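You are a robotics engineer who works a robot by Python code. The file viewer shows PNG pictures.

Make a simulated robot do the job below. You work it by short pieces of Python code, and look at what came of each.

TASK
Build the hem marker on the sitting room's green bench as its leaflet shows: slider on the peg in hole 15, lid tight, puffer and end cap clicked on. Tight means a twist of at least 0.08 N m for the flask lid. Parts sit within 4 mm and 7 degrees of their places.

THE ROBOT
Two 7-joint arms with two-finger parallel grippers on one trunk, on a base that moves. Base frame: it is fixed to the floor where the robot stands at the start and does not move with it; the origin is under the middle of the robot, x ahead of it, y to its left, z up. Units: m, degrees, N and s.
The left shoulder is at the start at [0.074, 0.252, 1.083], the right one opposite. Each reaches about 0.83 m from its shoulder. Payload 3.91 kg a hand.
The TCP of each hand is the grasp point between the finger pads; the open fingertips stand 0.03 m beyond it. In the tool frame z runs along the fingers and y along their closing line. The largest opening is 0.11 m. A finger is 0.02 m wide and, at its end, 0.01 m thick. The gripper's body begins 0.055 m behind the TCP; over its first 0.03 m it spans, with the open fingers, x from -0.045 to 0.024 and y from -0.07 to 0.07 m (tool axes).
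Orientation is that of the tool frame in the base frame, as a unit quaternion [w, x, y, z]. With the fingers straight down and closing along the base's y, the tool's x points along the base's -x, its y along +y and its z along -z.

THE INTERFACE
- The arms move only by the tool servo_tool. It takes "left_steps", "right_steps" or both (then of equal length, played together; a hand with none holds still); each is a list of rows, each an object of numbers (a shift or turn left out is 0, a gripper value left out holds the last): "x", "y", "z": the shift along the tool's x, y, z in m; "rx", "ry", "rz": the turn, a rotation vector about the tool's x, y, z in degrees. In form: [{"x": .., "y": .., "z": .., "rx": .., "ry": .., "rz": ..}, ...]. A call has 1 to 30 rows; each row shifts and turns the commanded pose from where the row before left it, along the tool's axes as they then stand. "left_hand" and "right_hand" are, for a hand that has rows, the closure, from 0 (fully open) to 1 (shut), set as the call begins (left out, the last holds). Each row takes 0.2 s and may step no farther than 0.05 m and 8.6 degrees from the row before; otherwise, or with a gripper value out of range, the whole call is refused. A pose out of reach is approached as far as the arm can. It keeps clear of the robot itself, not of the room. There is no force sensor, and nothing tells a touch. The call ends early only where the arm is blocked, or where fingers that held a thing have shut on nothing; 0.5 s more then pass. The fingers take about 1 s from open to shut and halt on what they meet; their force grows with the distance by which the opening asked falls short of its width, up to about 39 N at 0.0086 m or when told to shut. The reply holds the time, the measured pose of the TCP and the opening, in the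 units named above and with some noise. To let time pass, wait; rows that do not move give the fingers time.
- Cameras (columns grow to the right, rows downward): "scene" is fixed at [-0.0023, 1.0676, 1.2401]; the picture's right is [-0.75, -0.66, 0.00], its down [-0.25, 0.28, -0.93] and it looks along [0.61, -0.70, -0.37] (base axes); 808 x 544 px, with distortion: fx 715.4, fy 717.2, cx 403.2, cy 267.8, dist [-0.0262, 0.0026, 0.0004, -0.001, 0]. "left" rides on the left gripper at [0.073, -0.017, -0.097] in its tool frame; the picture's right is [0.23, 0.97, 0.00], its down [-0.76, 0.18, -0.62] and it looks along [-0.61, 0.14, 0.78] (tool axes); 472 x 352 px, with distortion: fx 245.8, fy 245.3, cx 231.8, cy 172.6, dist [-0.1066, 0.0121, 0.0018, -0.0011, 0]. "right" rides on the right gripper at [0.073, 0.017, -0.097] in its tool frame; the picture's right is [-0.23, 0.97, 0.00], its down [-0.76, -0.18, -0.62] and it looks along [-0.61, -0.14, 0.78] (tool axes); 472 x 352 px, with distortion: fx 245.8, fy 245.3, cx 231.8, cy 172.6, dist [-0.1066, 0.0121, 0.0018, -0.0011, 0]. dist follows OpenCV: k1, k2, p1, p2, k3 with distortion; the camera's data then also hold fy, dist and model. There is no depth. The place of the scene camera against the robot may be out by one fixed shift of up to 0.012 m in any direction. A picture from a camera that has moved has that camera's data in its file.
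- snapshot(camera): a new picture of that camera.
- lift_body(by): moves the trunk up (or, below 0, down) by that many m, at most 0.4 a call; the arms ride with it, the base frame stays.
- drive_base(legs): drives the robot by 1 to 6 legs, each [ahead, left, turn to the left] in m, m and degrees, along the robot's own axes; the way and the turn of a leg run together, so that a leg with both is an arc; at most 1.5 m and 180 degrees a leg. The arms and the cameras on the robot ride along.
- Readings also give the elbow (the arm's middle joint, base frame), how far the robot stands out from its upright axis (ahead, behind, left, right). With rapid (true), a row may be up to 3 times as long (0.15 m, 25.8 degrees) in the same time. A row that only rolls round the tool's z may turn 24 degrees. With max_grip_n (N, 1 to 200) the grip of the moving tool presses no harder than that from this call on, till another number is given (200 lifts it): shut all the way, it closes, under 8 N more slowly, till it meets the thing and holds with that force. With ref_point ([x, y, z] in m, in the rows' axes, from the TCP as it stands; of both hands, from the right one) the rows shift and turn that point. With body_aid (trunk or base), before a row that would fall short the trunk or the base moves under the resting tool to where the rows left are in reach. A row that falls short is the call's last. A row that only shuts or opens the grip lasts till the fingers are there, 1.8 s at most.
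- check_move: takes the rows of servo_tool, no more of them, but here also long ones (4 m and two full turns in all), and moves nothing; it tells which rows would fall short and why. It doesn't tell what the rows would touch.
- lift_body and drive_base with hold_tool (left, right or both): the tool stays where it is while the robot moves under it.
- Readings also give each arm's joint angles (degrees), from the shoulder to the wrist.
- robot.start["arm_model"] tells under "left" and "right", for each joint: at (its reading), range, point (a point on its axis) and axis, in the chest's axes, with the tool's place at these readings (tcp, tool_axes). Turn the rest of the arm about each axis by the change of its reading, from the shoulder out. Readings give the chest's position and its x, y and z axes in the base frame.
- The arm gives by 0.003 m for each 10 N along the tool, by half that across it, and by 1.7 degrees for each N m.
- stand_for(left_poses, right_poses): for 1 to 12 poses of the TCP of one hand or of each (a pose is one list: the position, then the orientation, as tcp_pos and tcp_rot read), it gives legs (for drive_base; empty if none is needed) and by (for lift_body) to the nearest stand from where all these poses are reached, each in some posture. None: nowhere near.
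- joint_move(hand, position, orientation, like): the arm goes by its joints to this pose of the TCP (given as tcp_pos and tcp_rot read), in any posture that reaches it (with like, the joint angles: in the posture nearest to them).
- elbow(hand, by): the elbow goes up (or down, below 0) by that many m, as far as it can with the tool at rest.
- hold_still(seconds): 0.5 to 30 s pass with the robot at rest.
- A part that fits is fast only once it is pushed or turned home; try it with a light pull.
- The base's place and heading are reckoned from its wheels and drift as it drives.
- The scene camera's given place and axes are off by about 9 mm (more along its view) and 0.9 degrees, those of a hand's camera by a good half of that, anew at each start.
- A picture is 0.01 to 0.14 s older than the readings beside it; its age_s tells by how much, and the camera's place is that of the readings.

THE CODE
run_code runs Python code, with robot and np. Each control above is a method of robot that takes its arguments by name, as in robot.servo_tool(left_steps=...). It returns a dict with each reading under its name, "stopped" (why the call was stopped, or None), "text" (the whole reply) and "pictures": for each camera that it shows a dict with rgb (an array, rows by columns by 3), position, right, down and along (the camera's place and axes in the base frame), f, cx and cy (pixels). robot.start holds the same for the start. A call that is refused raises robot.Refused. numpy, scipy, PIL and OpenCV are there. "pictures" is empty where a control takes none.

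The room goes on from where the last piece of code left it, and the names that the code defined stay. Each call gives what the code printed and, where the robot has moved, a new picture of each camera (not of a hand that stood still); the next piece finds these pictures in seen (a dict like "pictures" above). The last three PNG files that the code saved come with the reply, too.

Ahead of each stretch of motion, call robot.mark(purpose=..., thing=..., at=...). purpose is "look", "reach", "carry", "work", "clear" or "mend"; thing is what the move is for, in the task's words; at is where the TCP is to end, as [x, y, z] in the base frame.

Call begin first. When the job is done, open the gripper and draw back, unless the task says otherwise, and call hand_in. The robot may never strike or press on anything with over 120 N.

Request:
begin()

```text
The code runs in /workdir/runs/start0.
time: 0.0
left_tcp_pos: [0.3559, 0.4319, 1.0331]
left_tcp_rot: [-0.001, 0.0, 1.0, -0.001]
left_grip_width: 0.1101
left_joint angles: [42.4, 104.3, 6.5, 122.0, 111.8, -97.3, 32.8]
left_elbow: [0.0856, 0.5754, 1.1713]
right_tcp_pos: [0.4359, -0.3449, 1.0921]
right_tcp_rot: [0.0, 0.0, 1.0, 0.001]
right_grip_width: 0.1099
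right_joint angles: [7.3, 125.1, 40.6, 108.3, 123.9, -90.5, 37.8]
right_elbow: [0.1781, -0.5148, 1.2614]
trunk travel left (down, up): [-0.347, 0.168]
robot x, y, heading: [-0.0025, -0.0002, 0.1]
stands out: [0.488, 0.307, 0.649, 0.594]
chest position: [0.0567, 0.0001, 1.0931]
chest axes: [[0.8575, 0.0, -0.5144], [0.0, 1.0, 0.0], [0.5144, 0.0, 0.8575]]
at 0 s; pictures: scene, right, left
```

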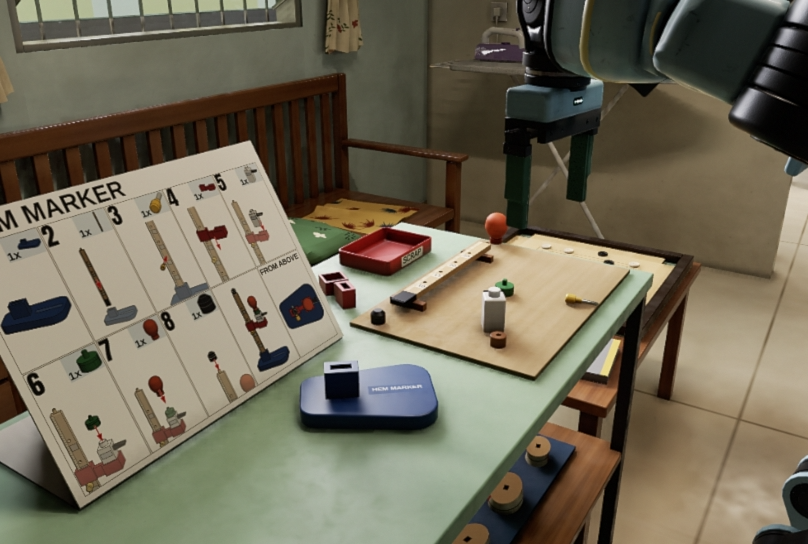

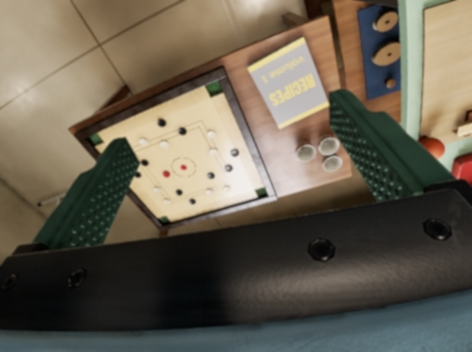

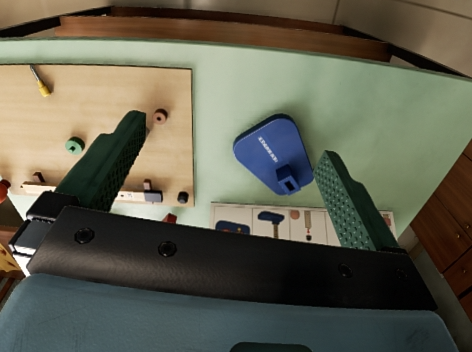

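```python
from PIL import Image
import cv2, json
print(robot.start.keys())
P=robot.start['pictures']
for k,v in P.items():
    print(k,{a:(b if a!='rgb' else b.shape) for a,b in v.items()})
print(robot.start['arm_model'])
def crop(img,box,s,name):
    x0,y0,x1,y1=box
    c=img[y0:y1,x0:x1]
    c=cv2.resize(c,None,fx=s,fy=s,interpolation=cv2.INTER_CUBIC)
    Image.fromarray(c).save(name)
im=P['scene']['rgb']
crop(im,(0,130,350,520),3.5,'a.png')
crop(im,(290,190,660,440),4,'b.png')
crop(P['left']['rgb'],(0,0,472,352),3,'c.png')
```

```text
dict_keys(['stopped', 'text', 'time', 'left_tcp_pos', 'left_tcp_rot', 'left_grip_width', 'left_joint angles', 'left_elbow', 'right_tcp_pos', 'right_tcp_rot', 'right_grip_width', 'right_joint angles', 'right_elbow', 'trunk travel left (down, up)', 'robot x, y, heading', 'stands out', 'chest position', 'chest axes', 'pictures', 'arm_model'])
scene {'position': array([-0.0023,  1.0676,  1.2401]), 'right': array([-0.7491, -0.6625,  0.    ]), 'down': array([-0.2463,  0.2786, -0.9283]), 'along': array([ 0.6149, -0.6954, -0.3719]), 'f': 715.4, 'cx': 403.2, 'cy': 267.8, 'fy': 717.2, 'dist': array([-0.0262,  0.0026,  0.0004, -0.001 ,  0.    ]), 'model': 'radial', 'age_s': 0.137, 'rgb': (544, 808, 3)}
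right {'position': array([ 0.3629, -0.3291,  1.1897]), 'right': array([2.270e-01, 9.739e-01, 7.000e-04]), 'down': array([ 0.7611, -0.1779,  0.6237]), 'along': array([ 0.6076, -0.141 , -0.7816]), 'f': 245.8, 'cx': 231.8, 'cy': 172.6, 'fy': 245.3, 'dist': array([-0.1066,  0.0121,  0.0018, -0.0011,  0.    ]), 'model': 'radial', 'age_s': 0.109, 'rgb': (352, 472, 3)}
left {'position': array([0.2824, 0.415 , 1.1308]), 'right': array([-0.2272,  0.9738, -0.0018]), 'down': array([0.7613, 0.1788, 0.6232]), 'along': array([ 0.6073,  0.1402, -0.782 ]), 'f': 245.8, 'cx': 231.8, 'cy': 172.6, 'fy': 245.3, 'dist': array([-0.1066,  0.0121,  0.0018, -0.0011,  0.    ]), 'model': 'radial', 'age_s': 0.112, 'rgb': (352, 472, 3)}
{'left': {'at': [42.36, 104.35, 6.53, 121.99, 111.84, -97.34, 32.82], 'range': [[-66.0, 170.0], [-23.0, 147.0], [-147.0, 147.0], [2.0, 144.0], [-164.0, 164.0], [-115.0, 115.0], [-172.0, 172.0]], 'point': [[0.02, 0.182, 0.0], [0.02, 0.252, 0.0], [0.0033, 0.3487, 0.0183], [-0.0158, 0.5736, 0.0835], [0.0542, 0.545, 0.1531], [0.1896, 0.4328, 0.2659], [0.2179, 0.4326, 0.2187]], 'axis': [[0.0, -1.0, 0.0], [0.739, 0.0, 0.6737], [0.167, -0.9688, -0.1831], [0.7325, 0.2462, -0.6347], [-0.6482, 0.5372, -0.5397], [-0.4656, -0.8404, -0.2773], [-0.5147, 0.0023, 0.8573]], 'slides': [False, False, False, False, False, False, False], 'tcp': [0.2874, 0.4323, 0.103], 'tool_axes': [[-0.8573, -0.0001, -0.5147], [0.0011, 1.0, -0.002], [0.5147, -0.0023, -0.8573]]}, 'right': {'at': [7.3, 125.08, 40.6, 108.27, 123.86, -90.48, 37.8], 'range': [[-66.0, 170.0], [-23.0, 147.0], [-147.0, 147.0], [2.0, 144.0], [-164.0, 164.0], [-115.0, 115.0], [-172.0, 172.0]], 'point': [[0.02, -0.182, 0.0], [0.02, -0.252, 0.0], [0.0127, -0.3337, 0.0569], [0.0162, -0.5131, 0.2085], [0.0868, -0.4728, 0.2713], [0.2276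, -0.345, 0.3579], [0.2559, -0.345, 0.3108]], 'axis': [[0.0, -1.0, 0.0], [-0.9919, 0.0, -0.1271], [-0.0731, -0.8183, 0.5701], [-0.7245, 0.4364, 0.5336], [0.6738, 0.6118, 0.4145], [0.5245, -0.791, 0.3149], [0.5149, 0.0001, -0.8573]], 'slides': [False, False, False, False, False, False, False], 'tcp': [0.3254, -0.345, 0.195], 'tool_axes': [[-0.8573, 0.0013, -0.5149], [0.0011, 1.0, 0.0008], [0.5149, 0.0001, -0.8573]]}}
at 0 s; pictures: a.png, b.png, c.png
```

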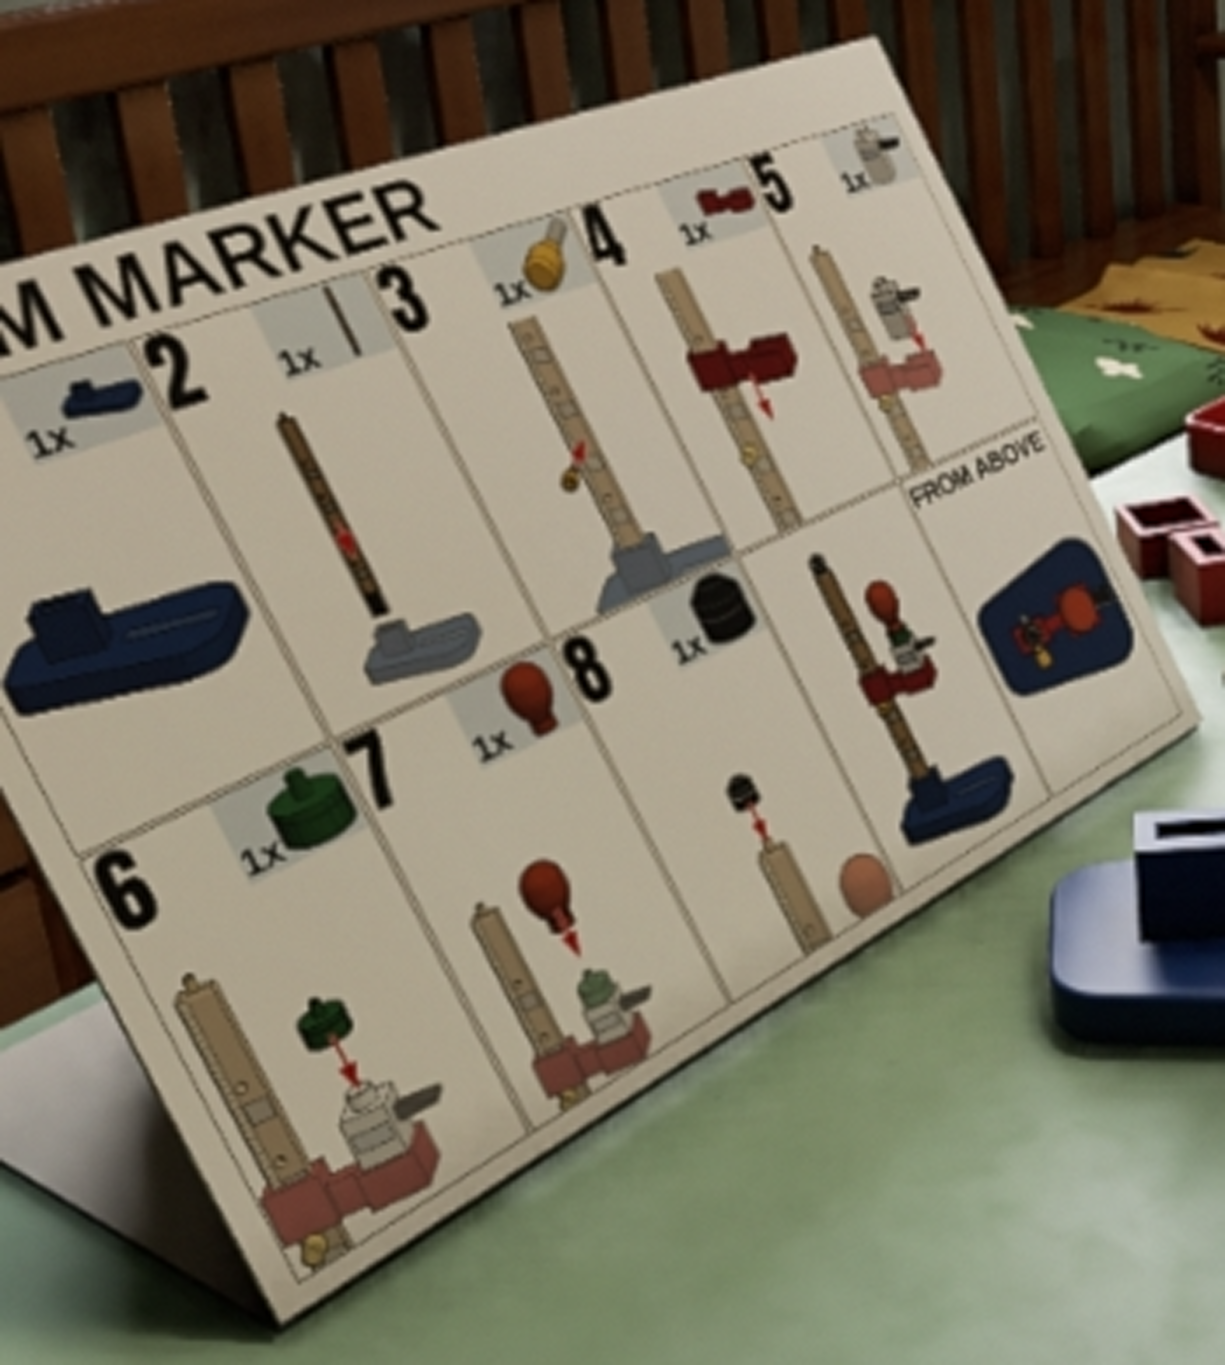

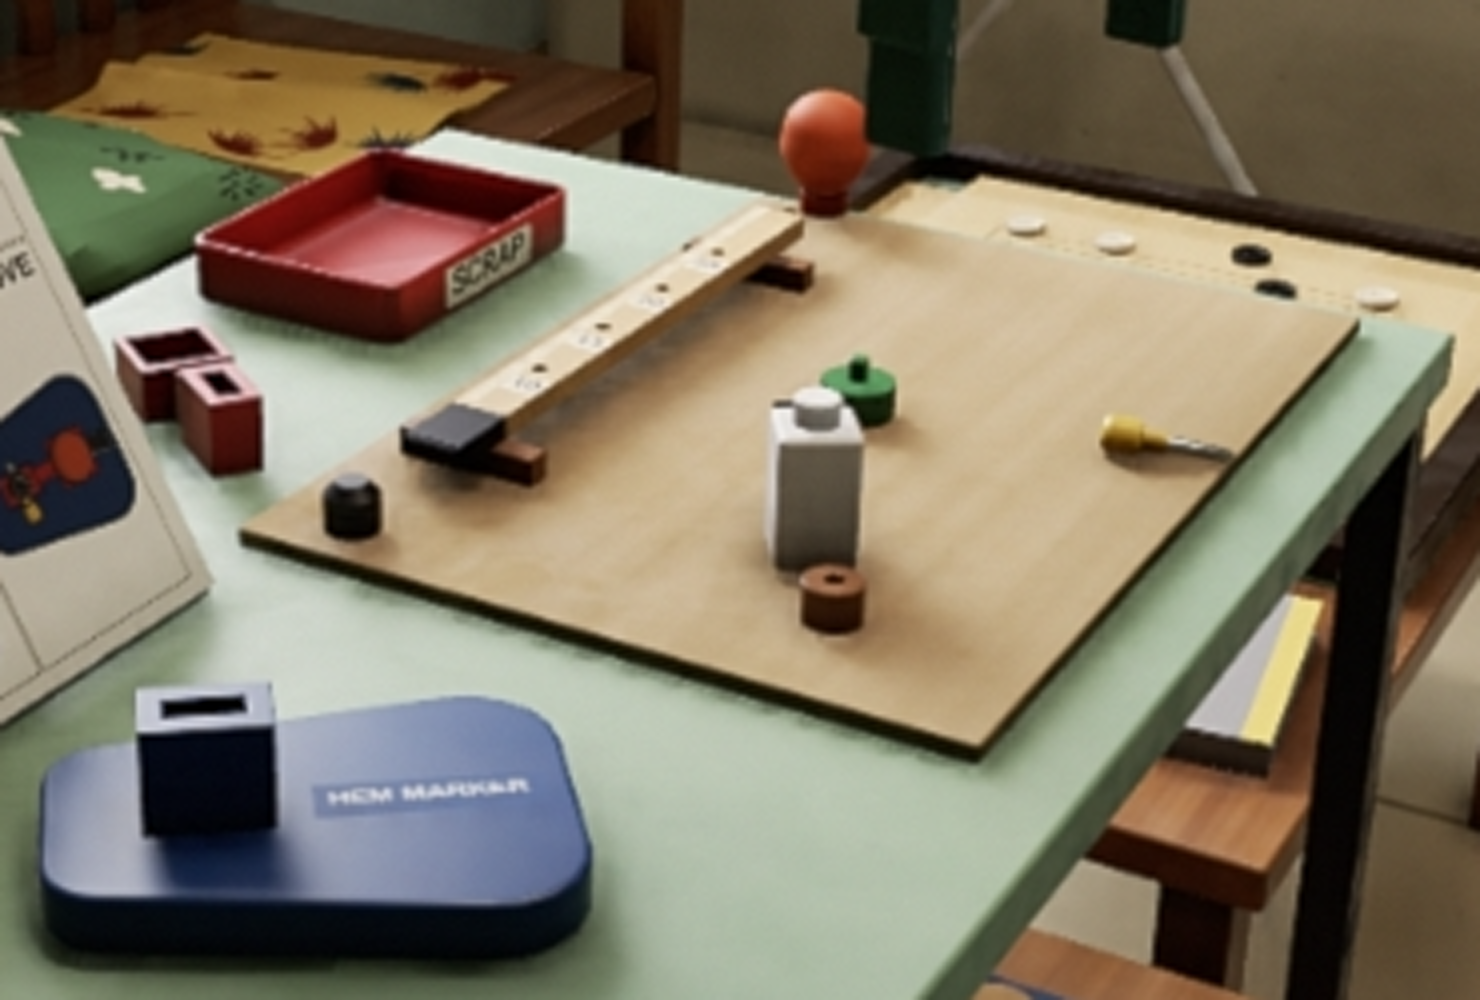

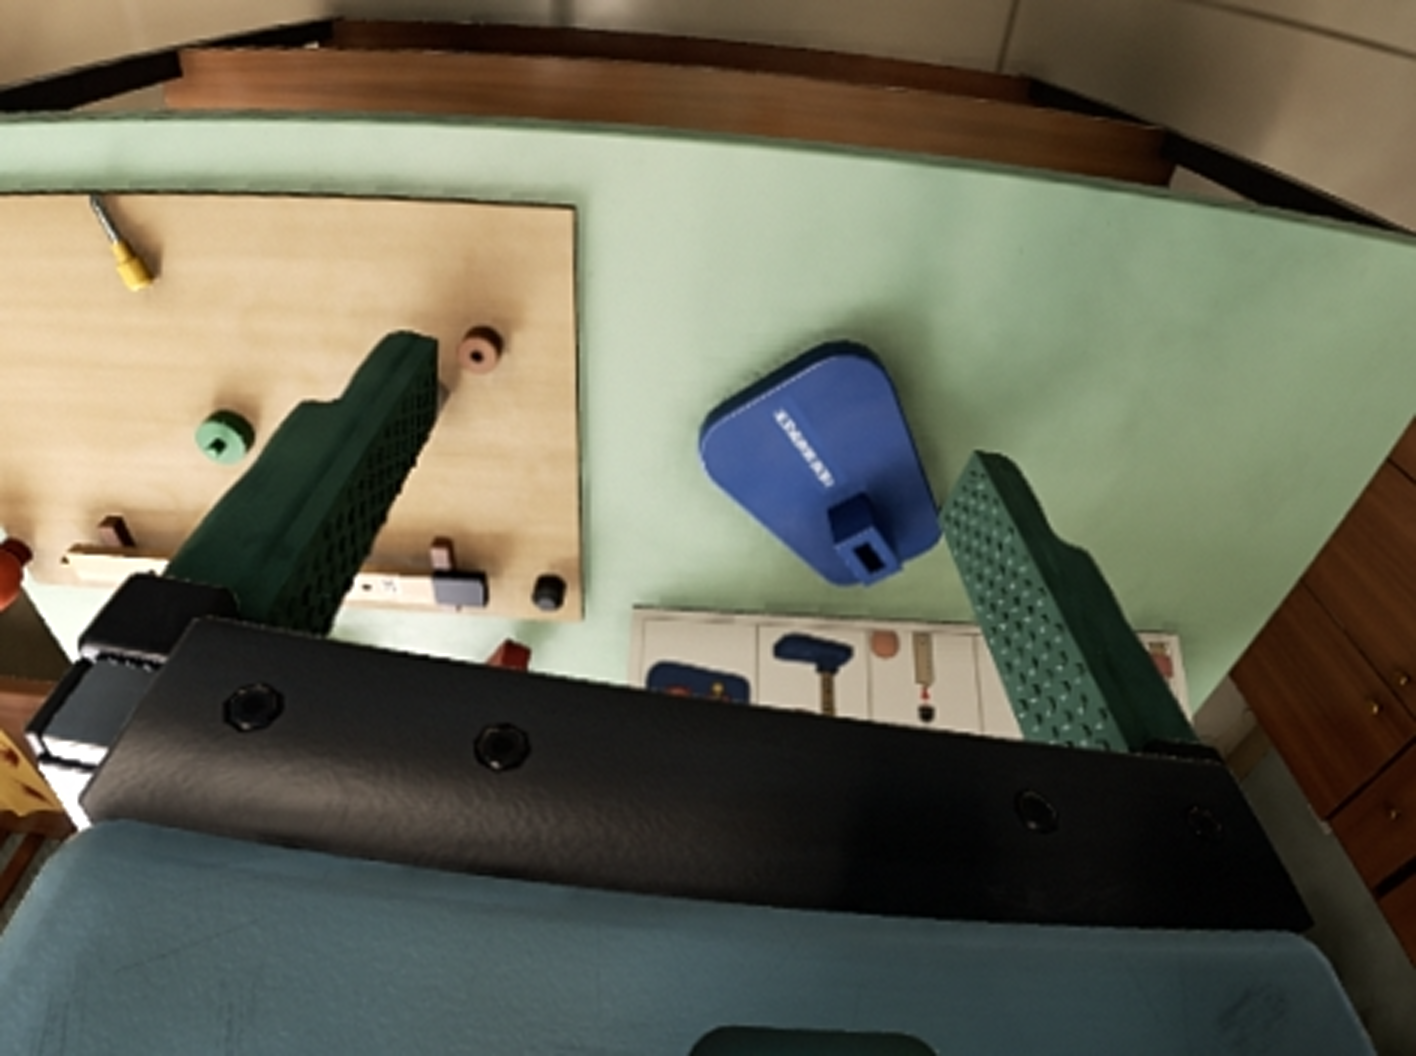

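```python
from scipy.spatial.transform import Rotation as Rot
from scipy.optimize import least_squares
np.set_printoptions(precision=4,suppress=True,linewidth=160)
def snap(cam,n=6):
    ims=[];ps=[]
    for i in range(n):
        r=robot.snapshot(camera=cam)
        p=r['pictures'][cam]; ims.append(p['rgb'].astype(np.float32)); ps.append(p)
    q=dict(ps[-1]); q['rgb']=np.clip(np.mean(ims,0)+.5,0,255).astype(np.uint8); q['f32']=np.mean(ims,0)
    for k in ['position','right','down','along']:
        q[k]=np.mean([p[k] for p in ps],0)
    return q
def KD(p): return np.array([[p['f'],0,p['cx']],[0,p['fy'],p['cy']],[0,0,1]]),np.array(p['dist'],float)
def RC(p):
    M=np.array([p['right'],p['down'],p['along']]).T
    u,s,vt=np.linalg.svd(M); return u@vt
def ray(p,uv):
    K,D=KD(p)
    n=cv2.undistortPointsIter(np.array(uv,float).reshape(-1,1,2),K,D,None,None,(3,100,1e-9)).reshape(2)
    d=RC(p)@np.array([n[0],n[1],1]); return np.array(p['position'],float),d/np.linalg.norm(d)
def proj(p,X):
    K,D=KD(p); X=np.array(X,float).reshape(-1,3)
    Xc=(X-p['position'])@RC(p)
    uv,_=cv2.projectPoints(Xc.reshape(-1,1,3),np.zeros(3),np.zeros(3),K,D); return uv.reshape(-1,2)
def onz(p,uv,z):
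    o,d=ray(p,uv); return o+d*(z-o[2])/d[2]
def tri(*obs):
    A=np.zeros((3,3));b=np.zeros(3);rs=[]
    for p,uv in obs:
        o,d=ray(p,uv);M=np.eye(3)-np.outer(d,d);A+=M;b+=M@o;rs.append((M,o))
    X=np.linalg.solve(A,b); return X,[round(float(np.linalg.norm(M@(X-o))),4) for M,o in rs]
def view(p,box,s,name,pts=None,grid=10,gamma=1.0,lines=None):
    img=p['rgb'] if isinstance(p,dict) else p
    x0,y0,x1,y1=box
    c=img[y0:y1,x0:x1]
    if gamma!=1: c=(255*(c/255.)**gamma).astype(np.uint8)
    c=cv2.resize(c,None,fx=s,fy=s,interpolation=cv2.INTER_CUBIC).copy()
    f=lambda u,v:(int(round((u-x0+.5)*s-.5)),int(round((v-y0+.5)*s-.5)))
    if grid:
        for u in range((x0//grid+1)*grid,x1,grid):
            a=f(u,y0)[0]; cv2.line(c,(a,0),(a,8),(255,255,0),1); cv2.putText(c,str(u),(a-12,20),0,.4,(255,0,255),1)
        for v in range((y0//grid+1)*grid,y1,grid):
            a=f(x0,v)[1]; cv2.line(c,(0,a),(8,a),(255,255,0),1); cv2.putText(c,str(v),(10,a+4),0,.4,(255,0,255),1)
            for u in range((x0//grid+1)*grid,x1,grid):
                cv2.circle(c,f(u,v),1,(0,255,255),-1)
    if pts is not None:
        for u,v in pts: cv2.drawMarker(c,f(u,v),(255,0,0),cv2.MARKER_CROSS,9,1)
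    if lines is not None:
        for L in lines:
            for a,b in zip(L[:-1],L[1:]): cv2.line(c,f(*a),f(*b),(0,255,0),1,cv2.LINE_AA)
    Image.fromarray(c).save(name)
r=robot.snapshot(camera='scene'); print(r['text'])
S0=snap('scene',12); L0=snap('left',12); R0=snap('right',6)
r=robot.snapshot(camera='scene'); print(r['text'])
view(S0,(290,340,450,440),8,'a.png')
view(S0,(310,200,520,350),7,'b.png')
view(L0,(140,50,330,240),7,'c.png')
```

```text
taken
taken
at 0 s; pictures: a.png, b.png, c.png
```

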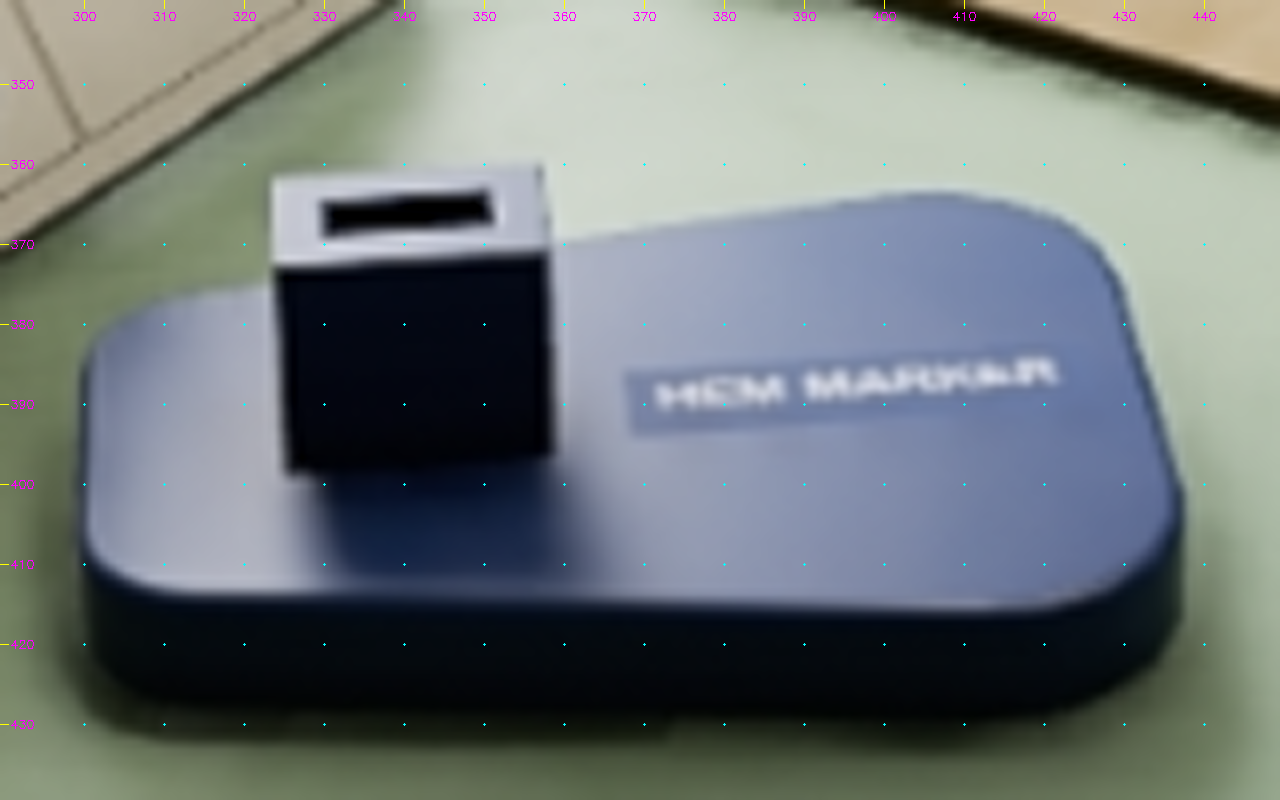

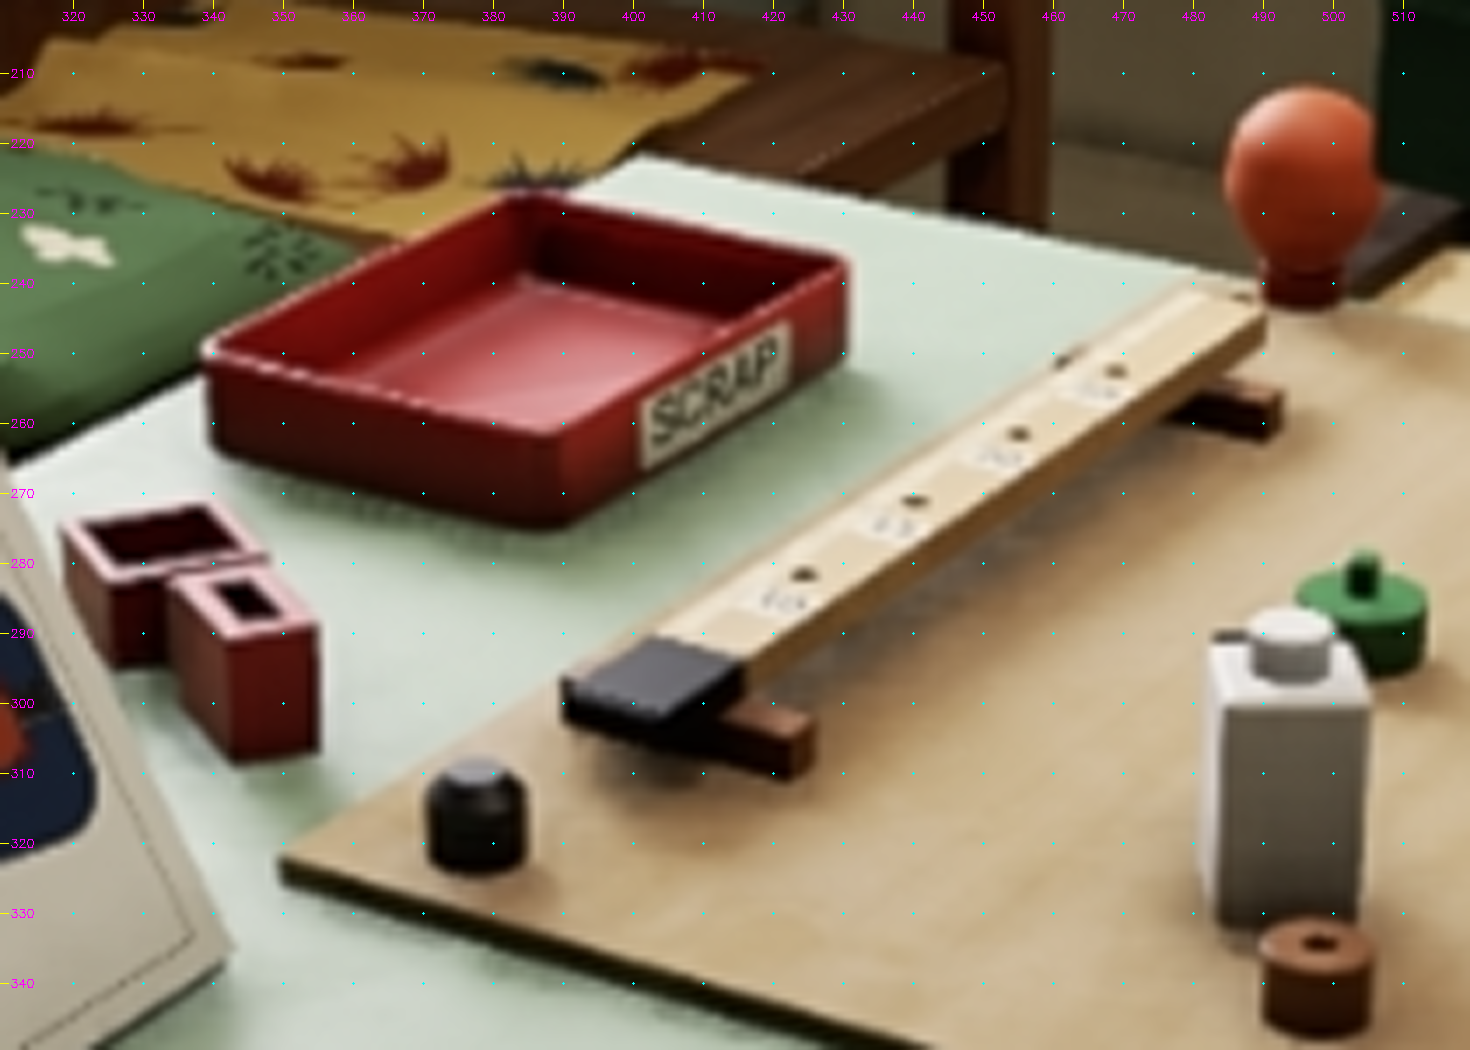

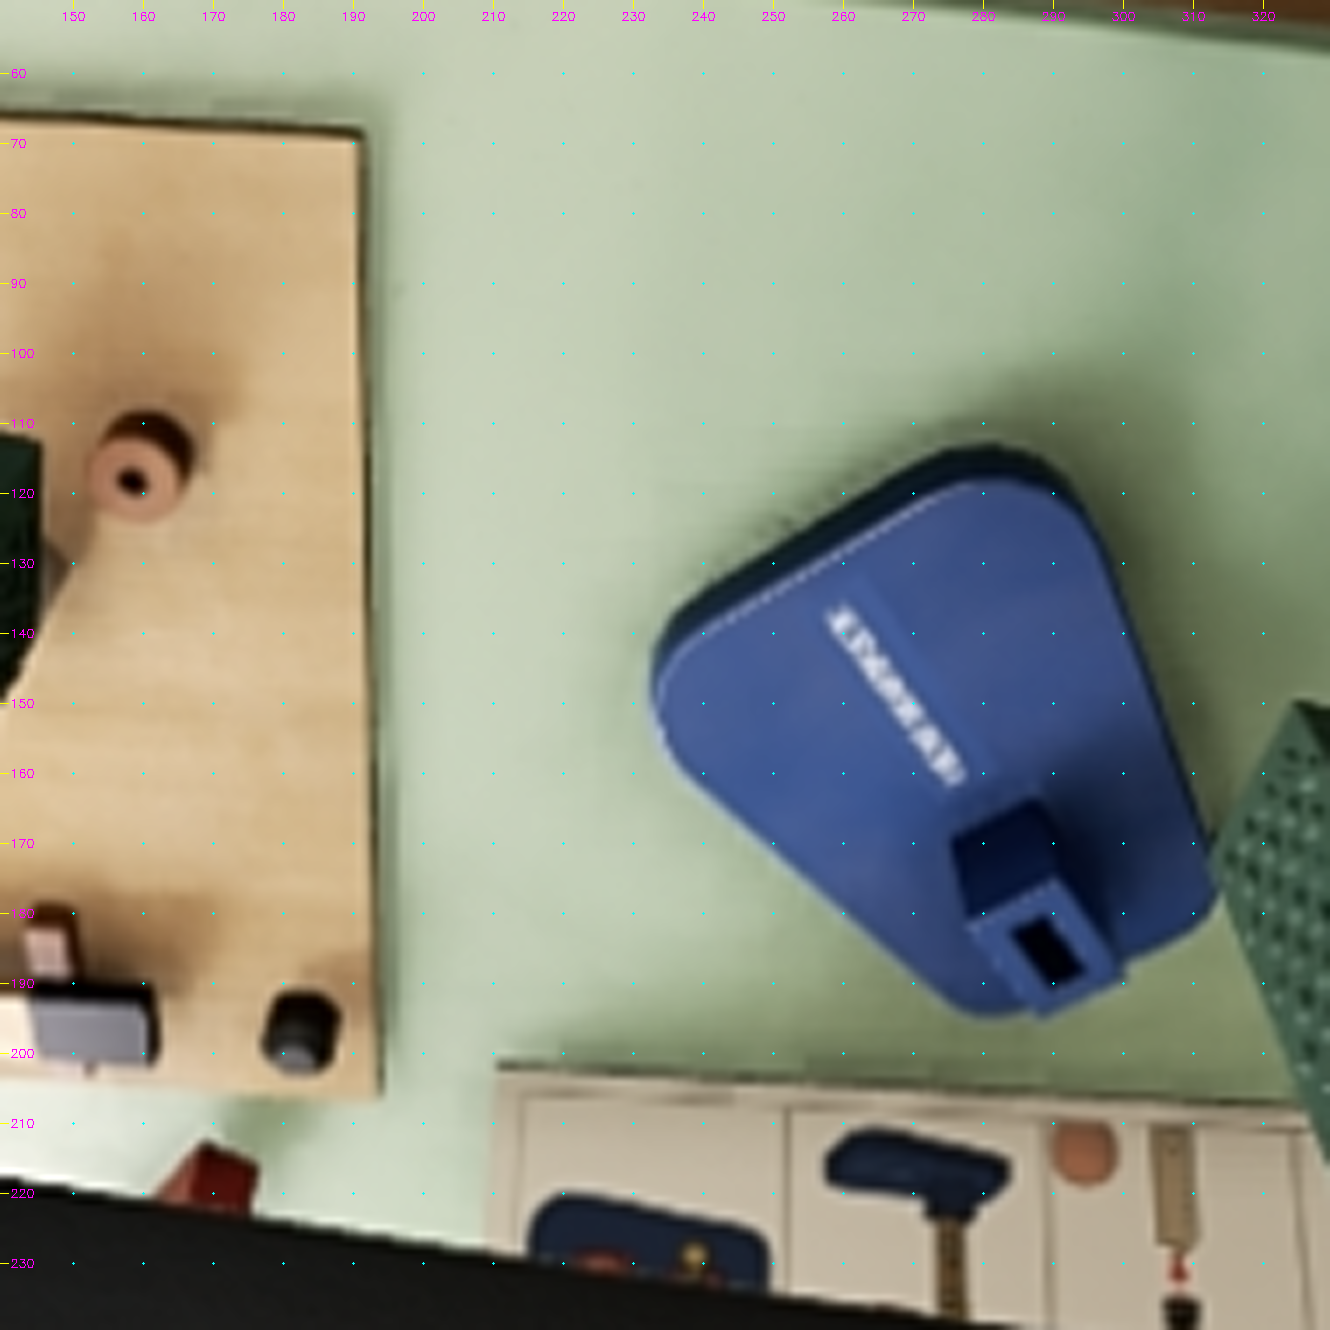

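```python
view(S0,(470,250,660,390),7,'a.png')
view(L0,(0,50,170,230),7,'b.png')
# rectify leaflet
K,D=KD(S0)
und=cv2.undistort(S0['rgb'],K,D)
# leaflet corners: TR (251,141) BR (342.5,335) BL (80,507); left edge passes (0,351)
o,d=ray(S0,(342.5,336.5))
pts={'boardFL':((349.5,322.3),(193.5,206)),'boardNL':((533.8,376.5),(190.5,69.3)),'brown':((498,334.3),(158.3,118.3)),'sock':((340.5,366.2),(289.2,185.2)),'cap':((377.7,309.8),(182,200.5)),'leaf':((342.5,336),(210.5,202.2))}
for k,(a,b) in pts.items(): print(k,tri((S0,a),(L0,b)))
view(R0,(380,0,472,200),6,'c.png')
```

```text
boardFL (array([0.6669, 0.4224, 0.7797]), [0.0056, 0.0056])
boardNL (array([0.3876, 0.3809, 0.7853]), [0.0007, 0.0007])
brown (array([0.4645, 0.3461, 0.8033]), [0.0024, 0.0024])
sock (array([0.5294, 0.5716, 0.8247]), [0.0041, 0.0041])
cap (array([0.6331, 0.3985, 0.8018]), [0.0055, 0.0055])
leaf (array([0.6486, 0.4549, 0.7773]), [0.0047, 0.0047])
at 0 s; pictures: a.png, b.png, c.png
```

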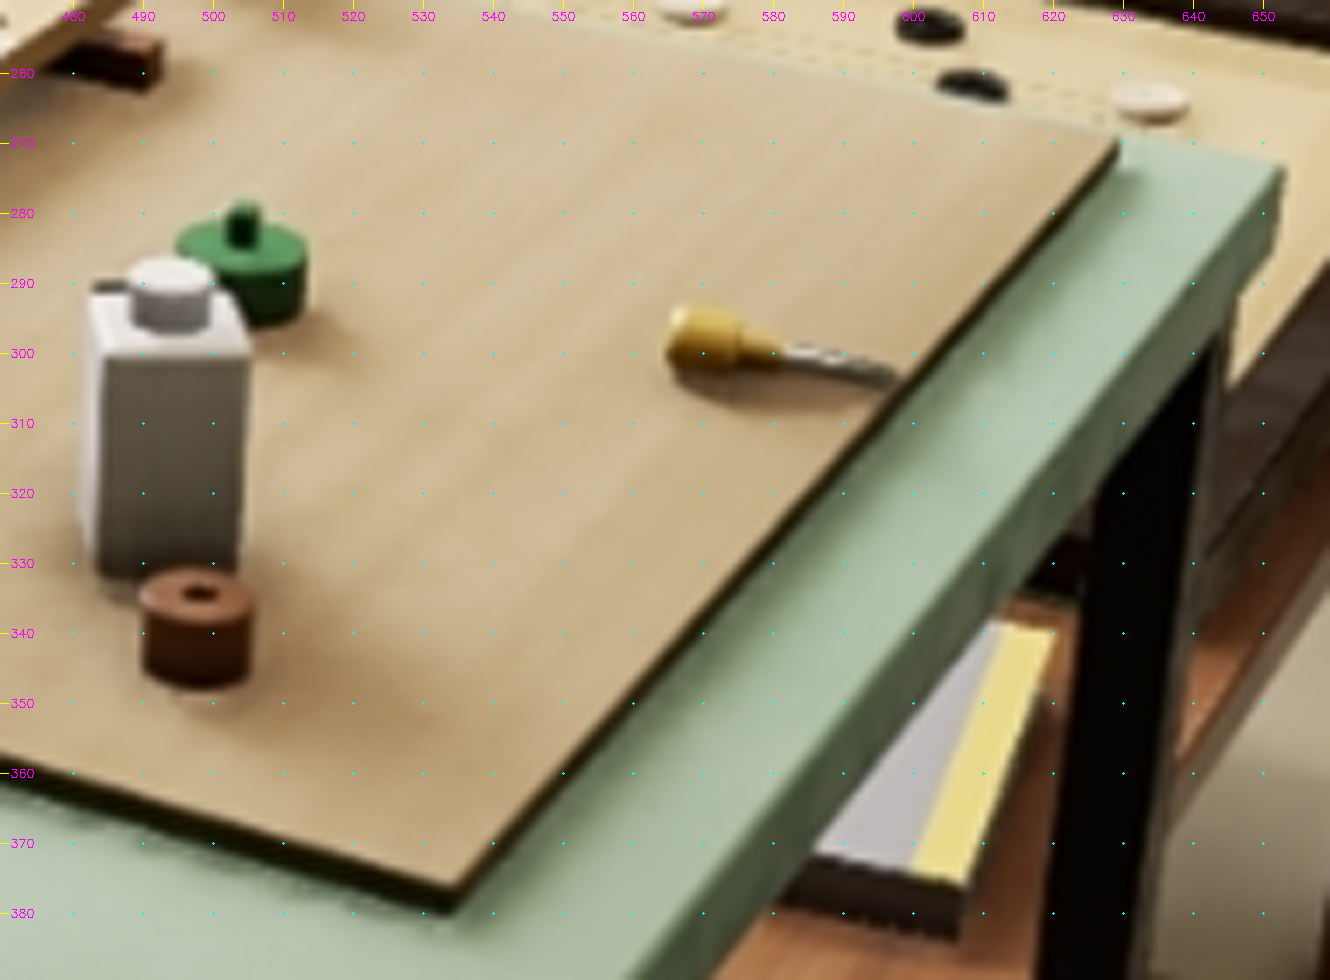

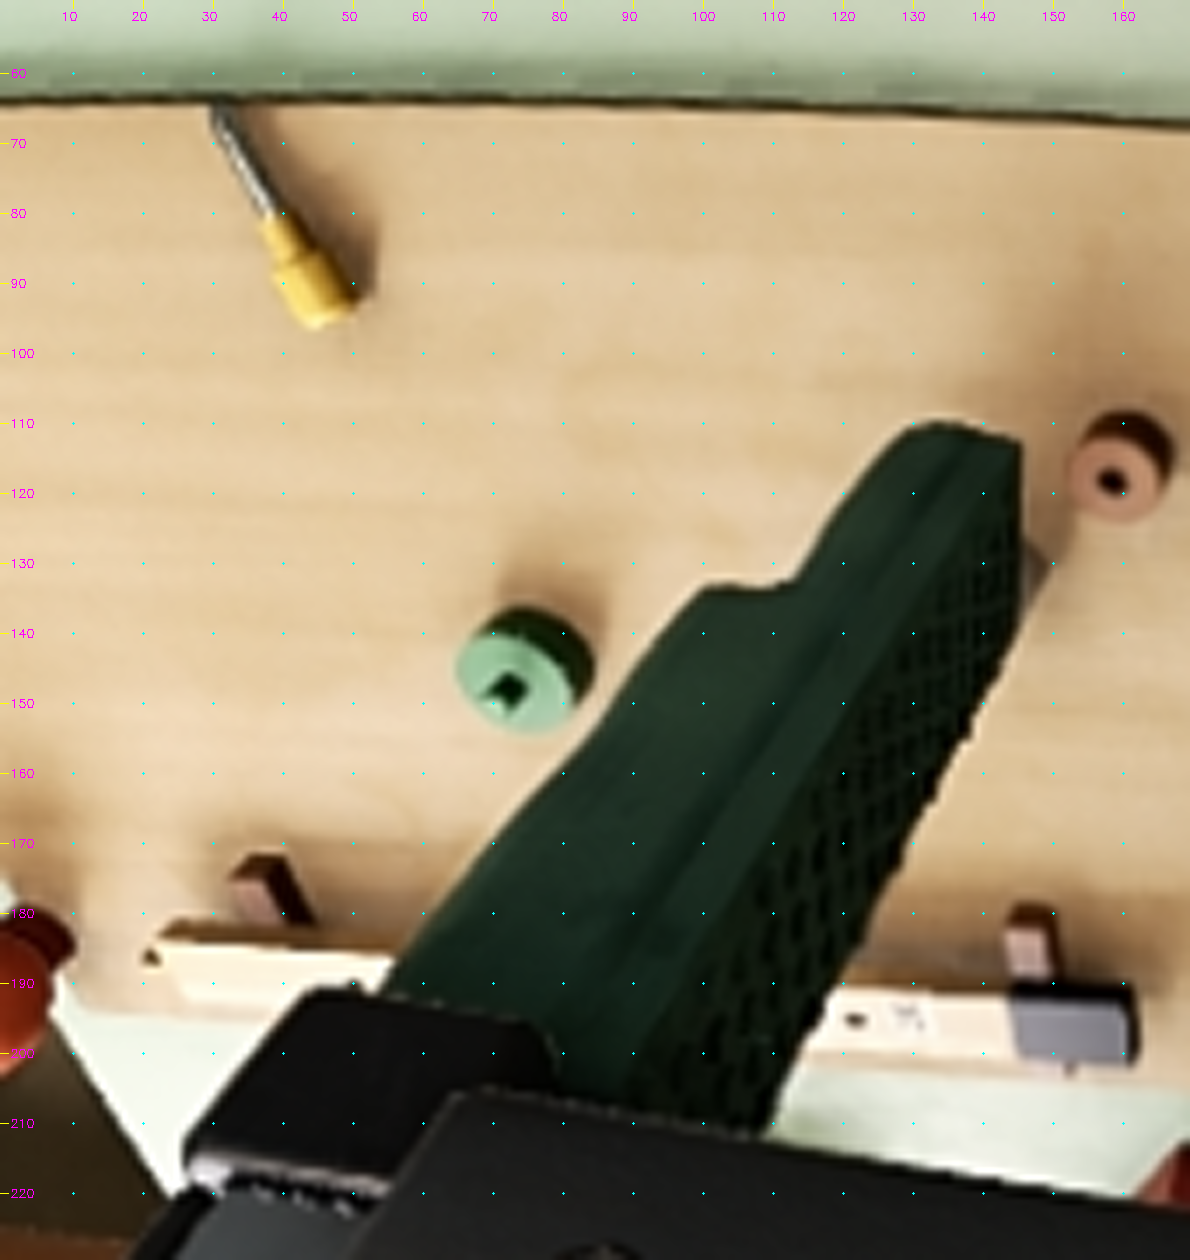

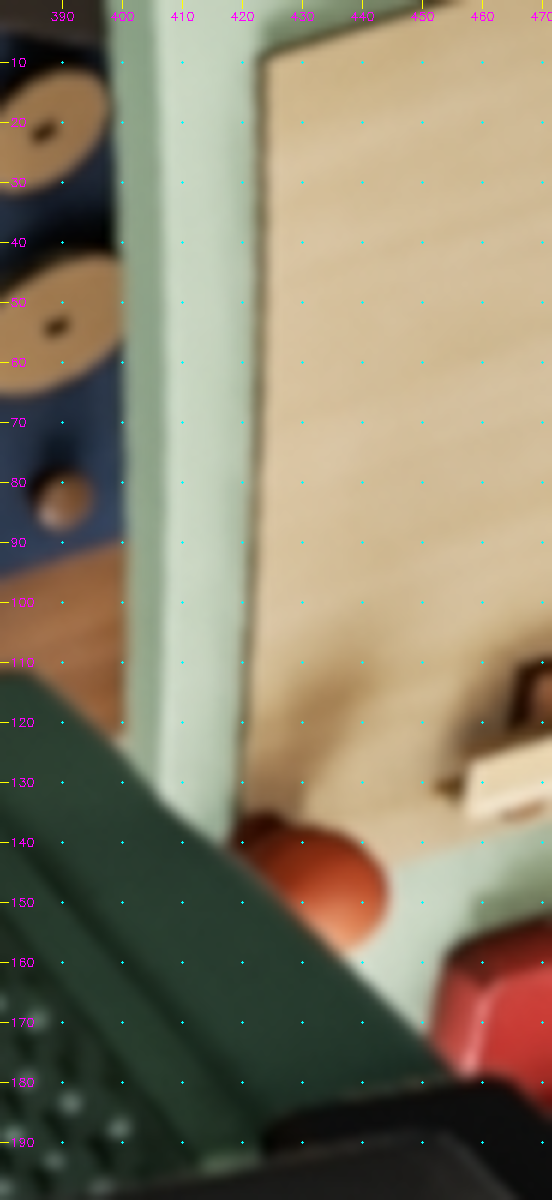

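```python
zt=0.776
A=onz(S0,(80,508),zt);B=onz(S0,(342.5,336),zt)
print(A,B,np.linalg.norm(A-B))
e1=(B-A)/np.linalg.norm(B-A)
o,d=ray(S0,(251,141)); t=((B-o)@e1)/(d@e1); C=o+t*d; print(C,np.linalg.norm(C-B))
e2=(C-B); H=np.linalg.norm(e2); e2/=H; W=np.linalg.norm(A-B)
s=4500
uu,vv=np.meshgrid(np.arange(int(W*s))/s,np.arange(int(H*s))/s)
X=A+uu[...,None]*e1+(H-vv)[...,None]*e2
uv=proj(S0,X.reshape(-1,3)).reshape(uu.shape+(2,)).astype(np.float32)
S0b=snap('scene',20)
out=cv2.remap(S0b['f32'],uv[...,0],uv[...,1],cv2.INTER_LANCZOS4)
out=(255*np.clip(out/200.,0,1)**0.7).astype(np.uint8)
Image.fromarray(out).save('a.png');print(out.shape)
h,w=out.shape[:2]
Image.fromarray(cv2.resize(out[int(h*.1):int(h*.56),int(w*.38):],None,fx=1.4,fy=1.4,interpolation=cv2.INTER_CUBIC)).save('b.png')
Image.fromarray(cv2.resize(out[int(h*.52):,int(w*.55):],None,fx=1.9,fy=1.9,interpolation=cv2.INTER_CUBIC)).save('c.png')
```

```text
[0.589  0.8641 0.776 ] [0.6584 0.4497 0.776 ] 0.42018596961287635
[0.8025 0.4738 1.036 ] 0.29829665582849074
(1342, 1890, 3)
at 0 s; pictures: a.png, b.png, c.png
```

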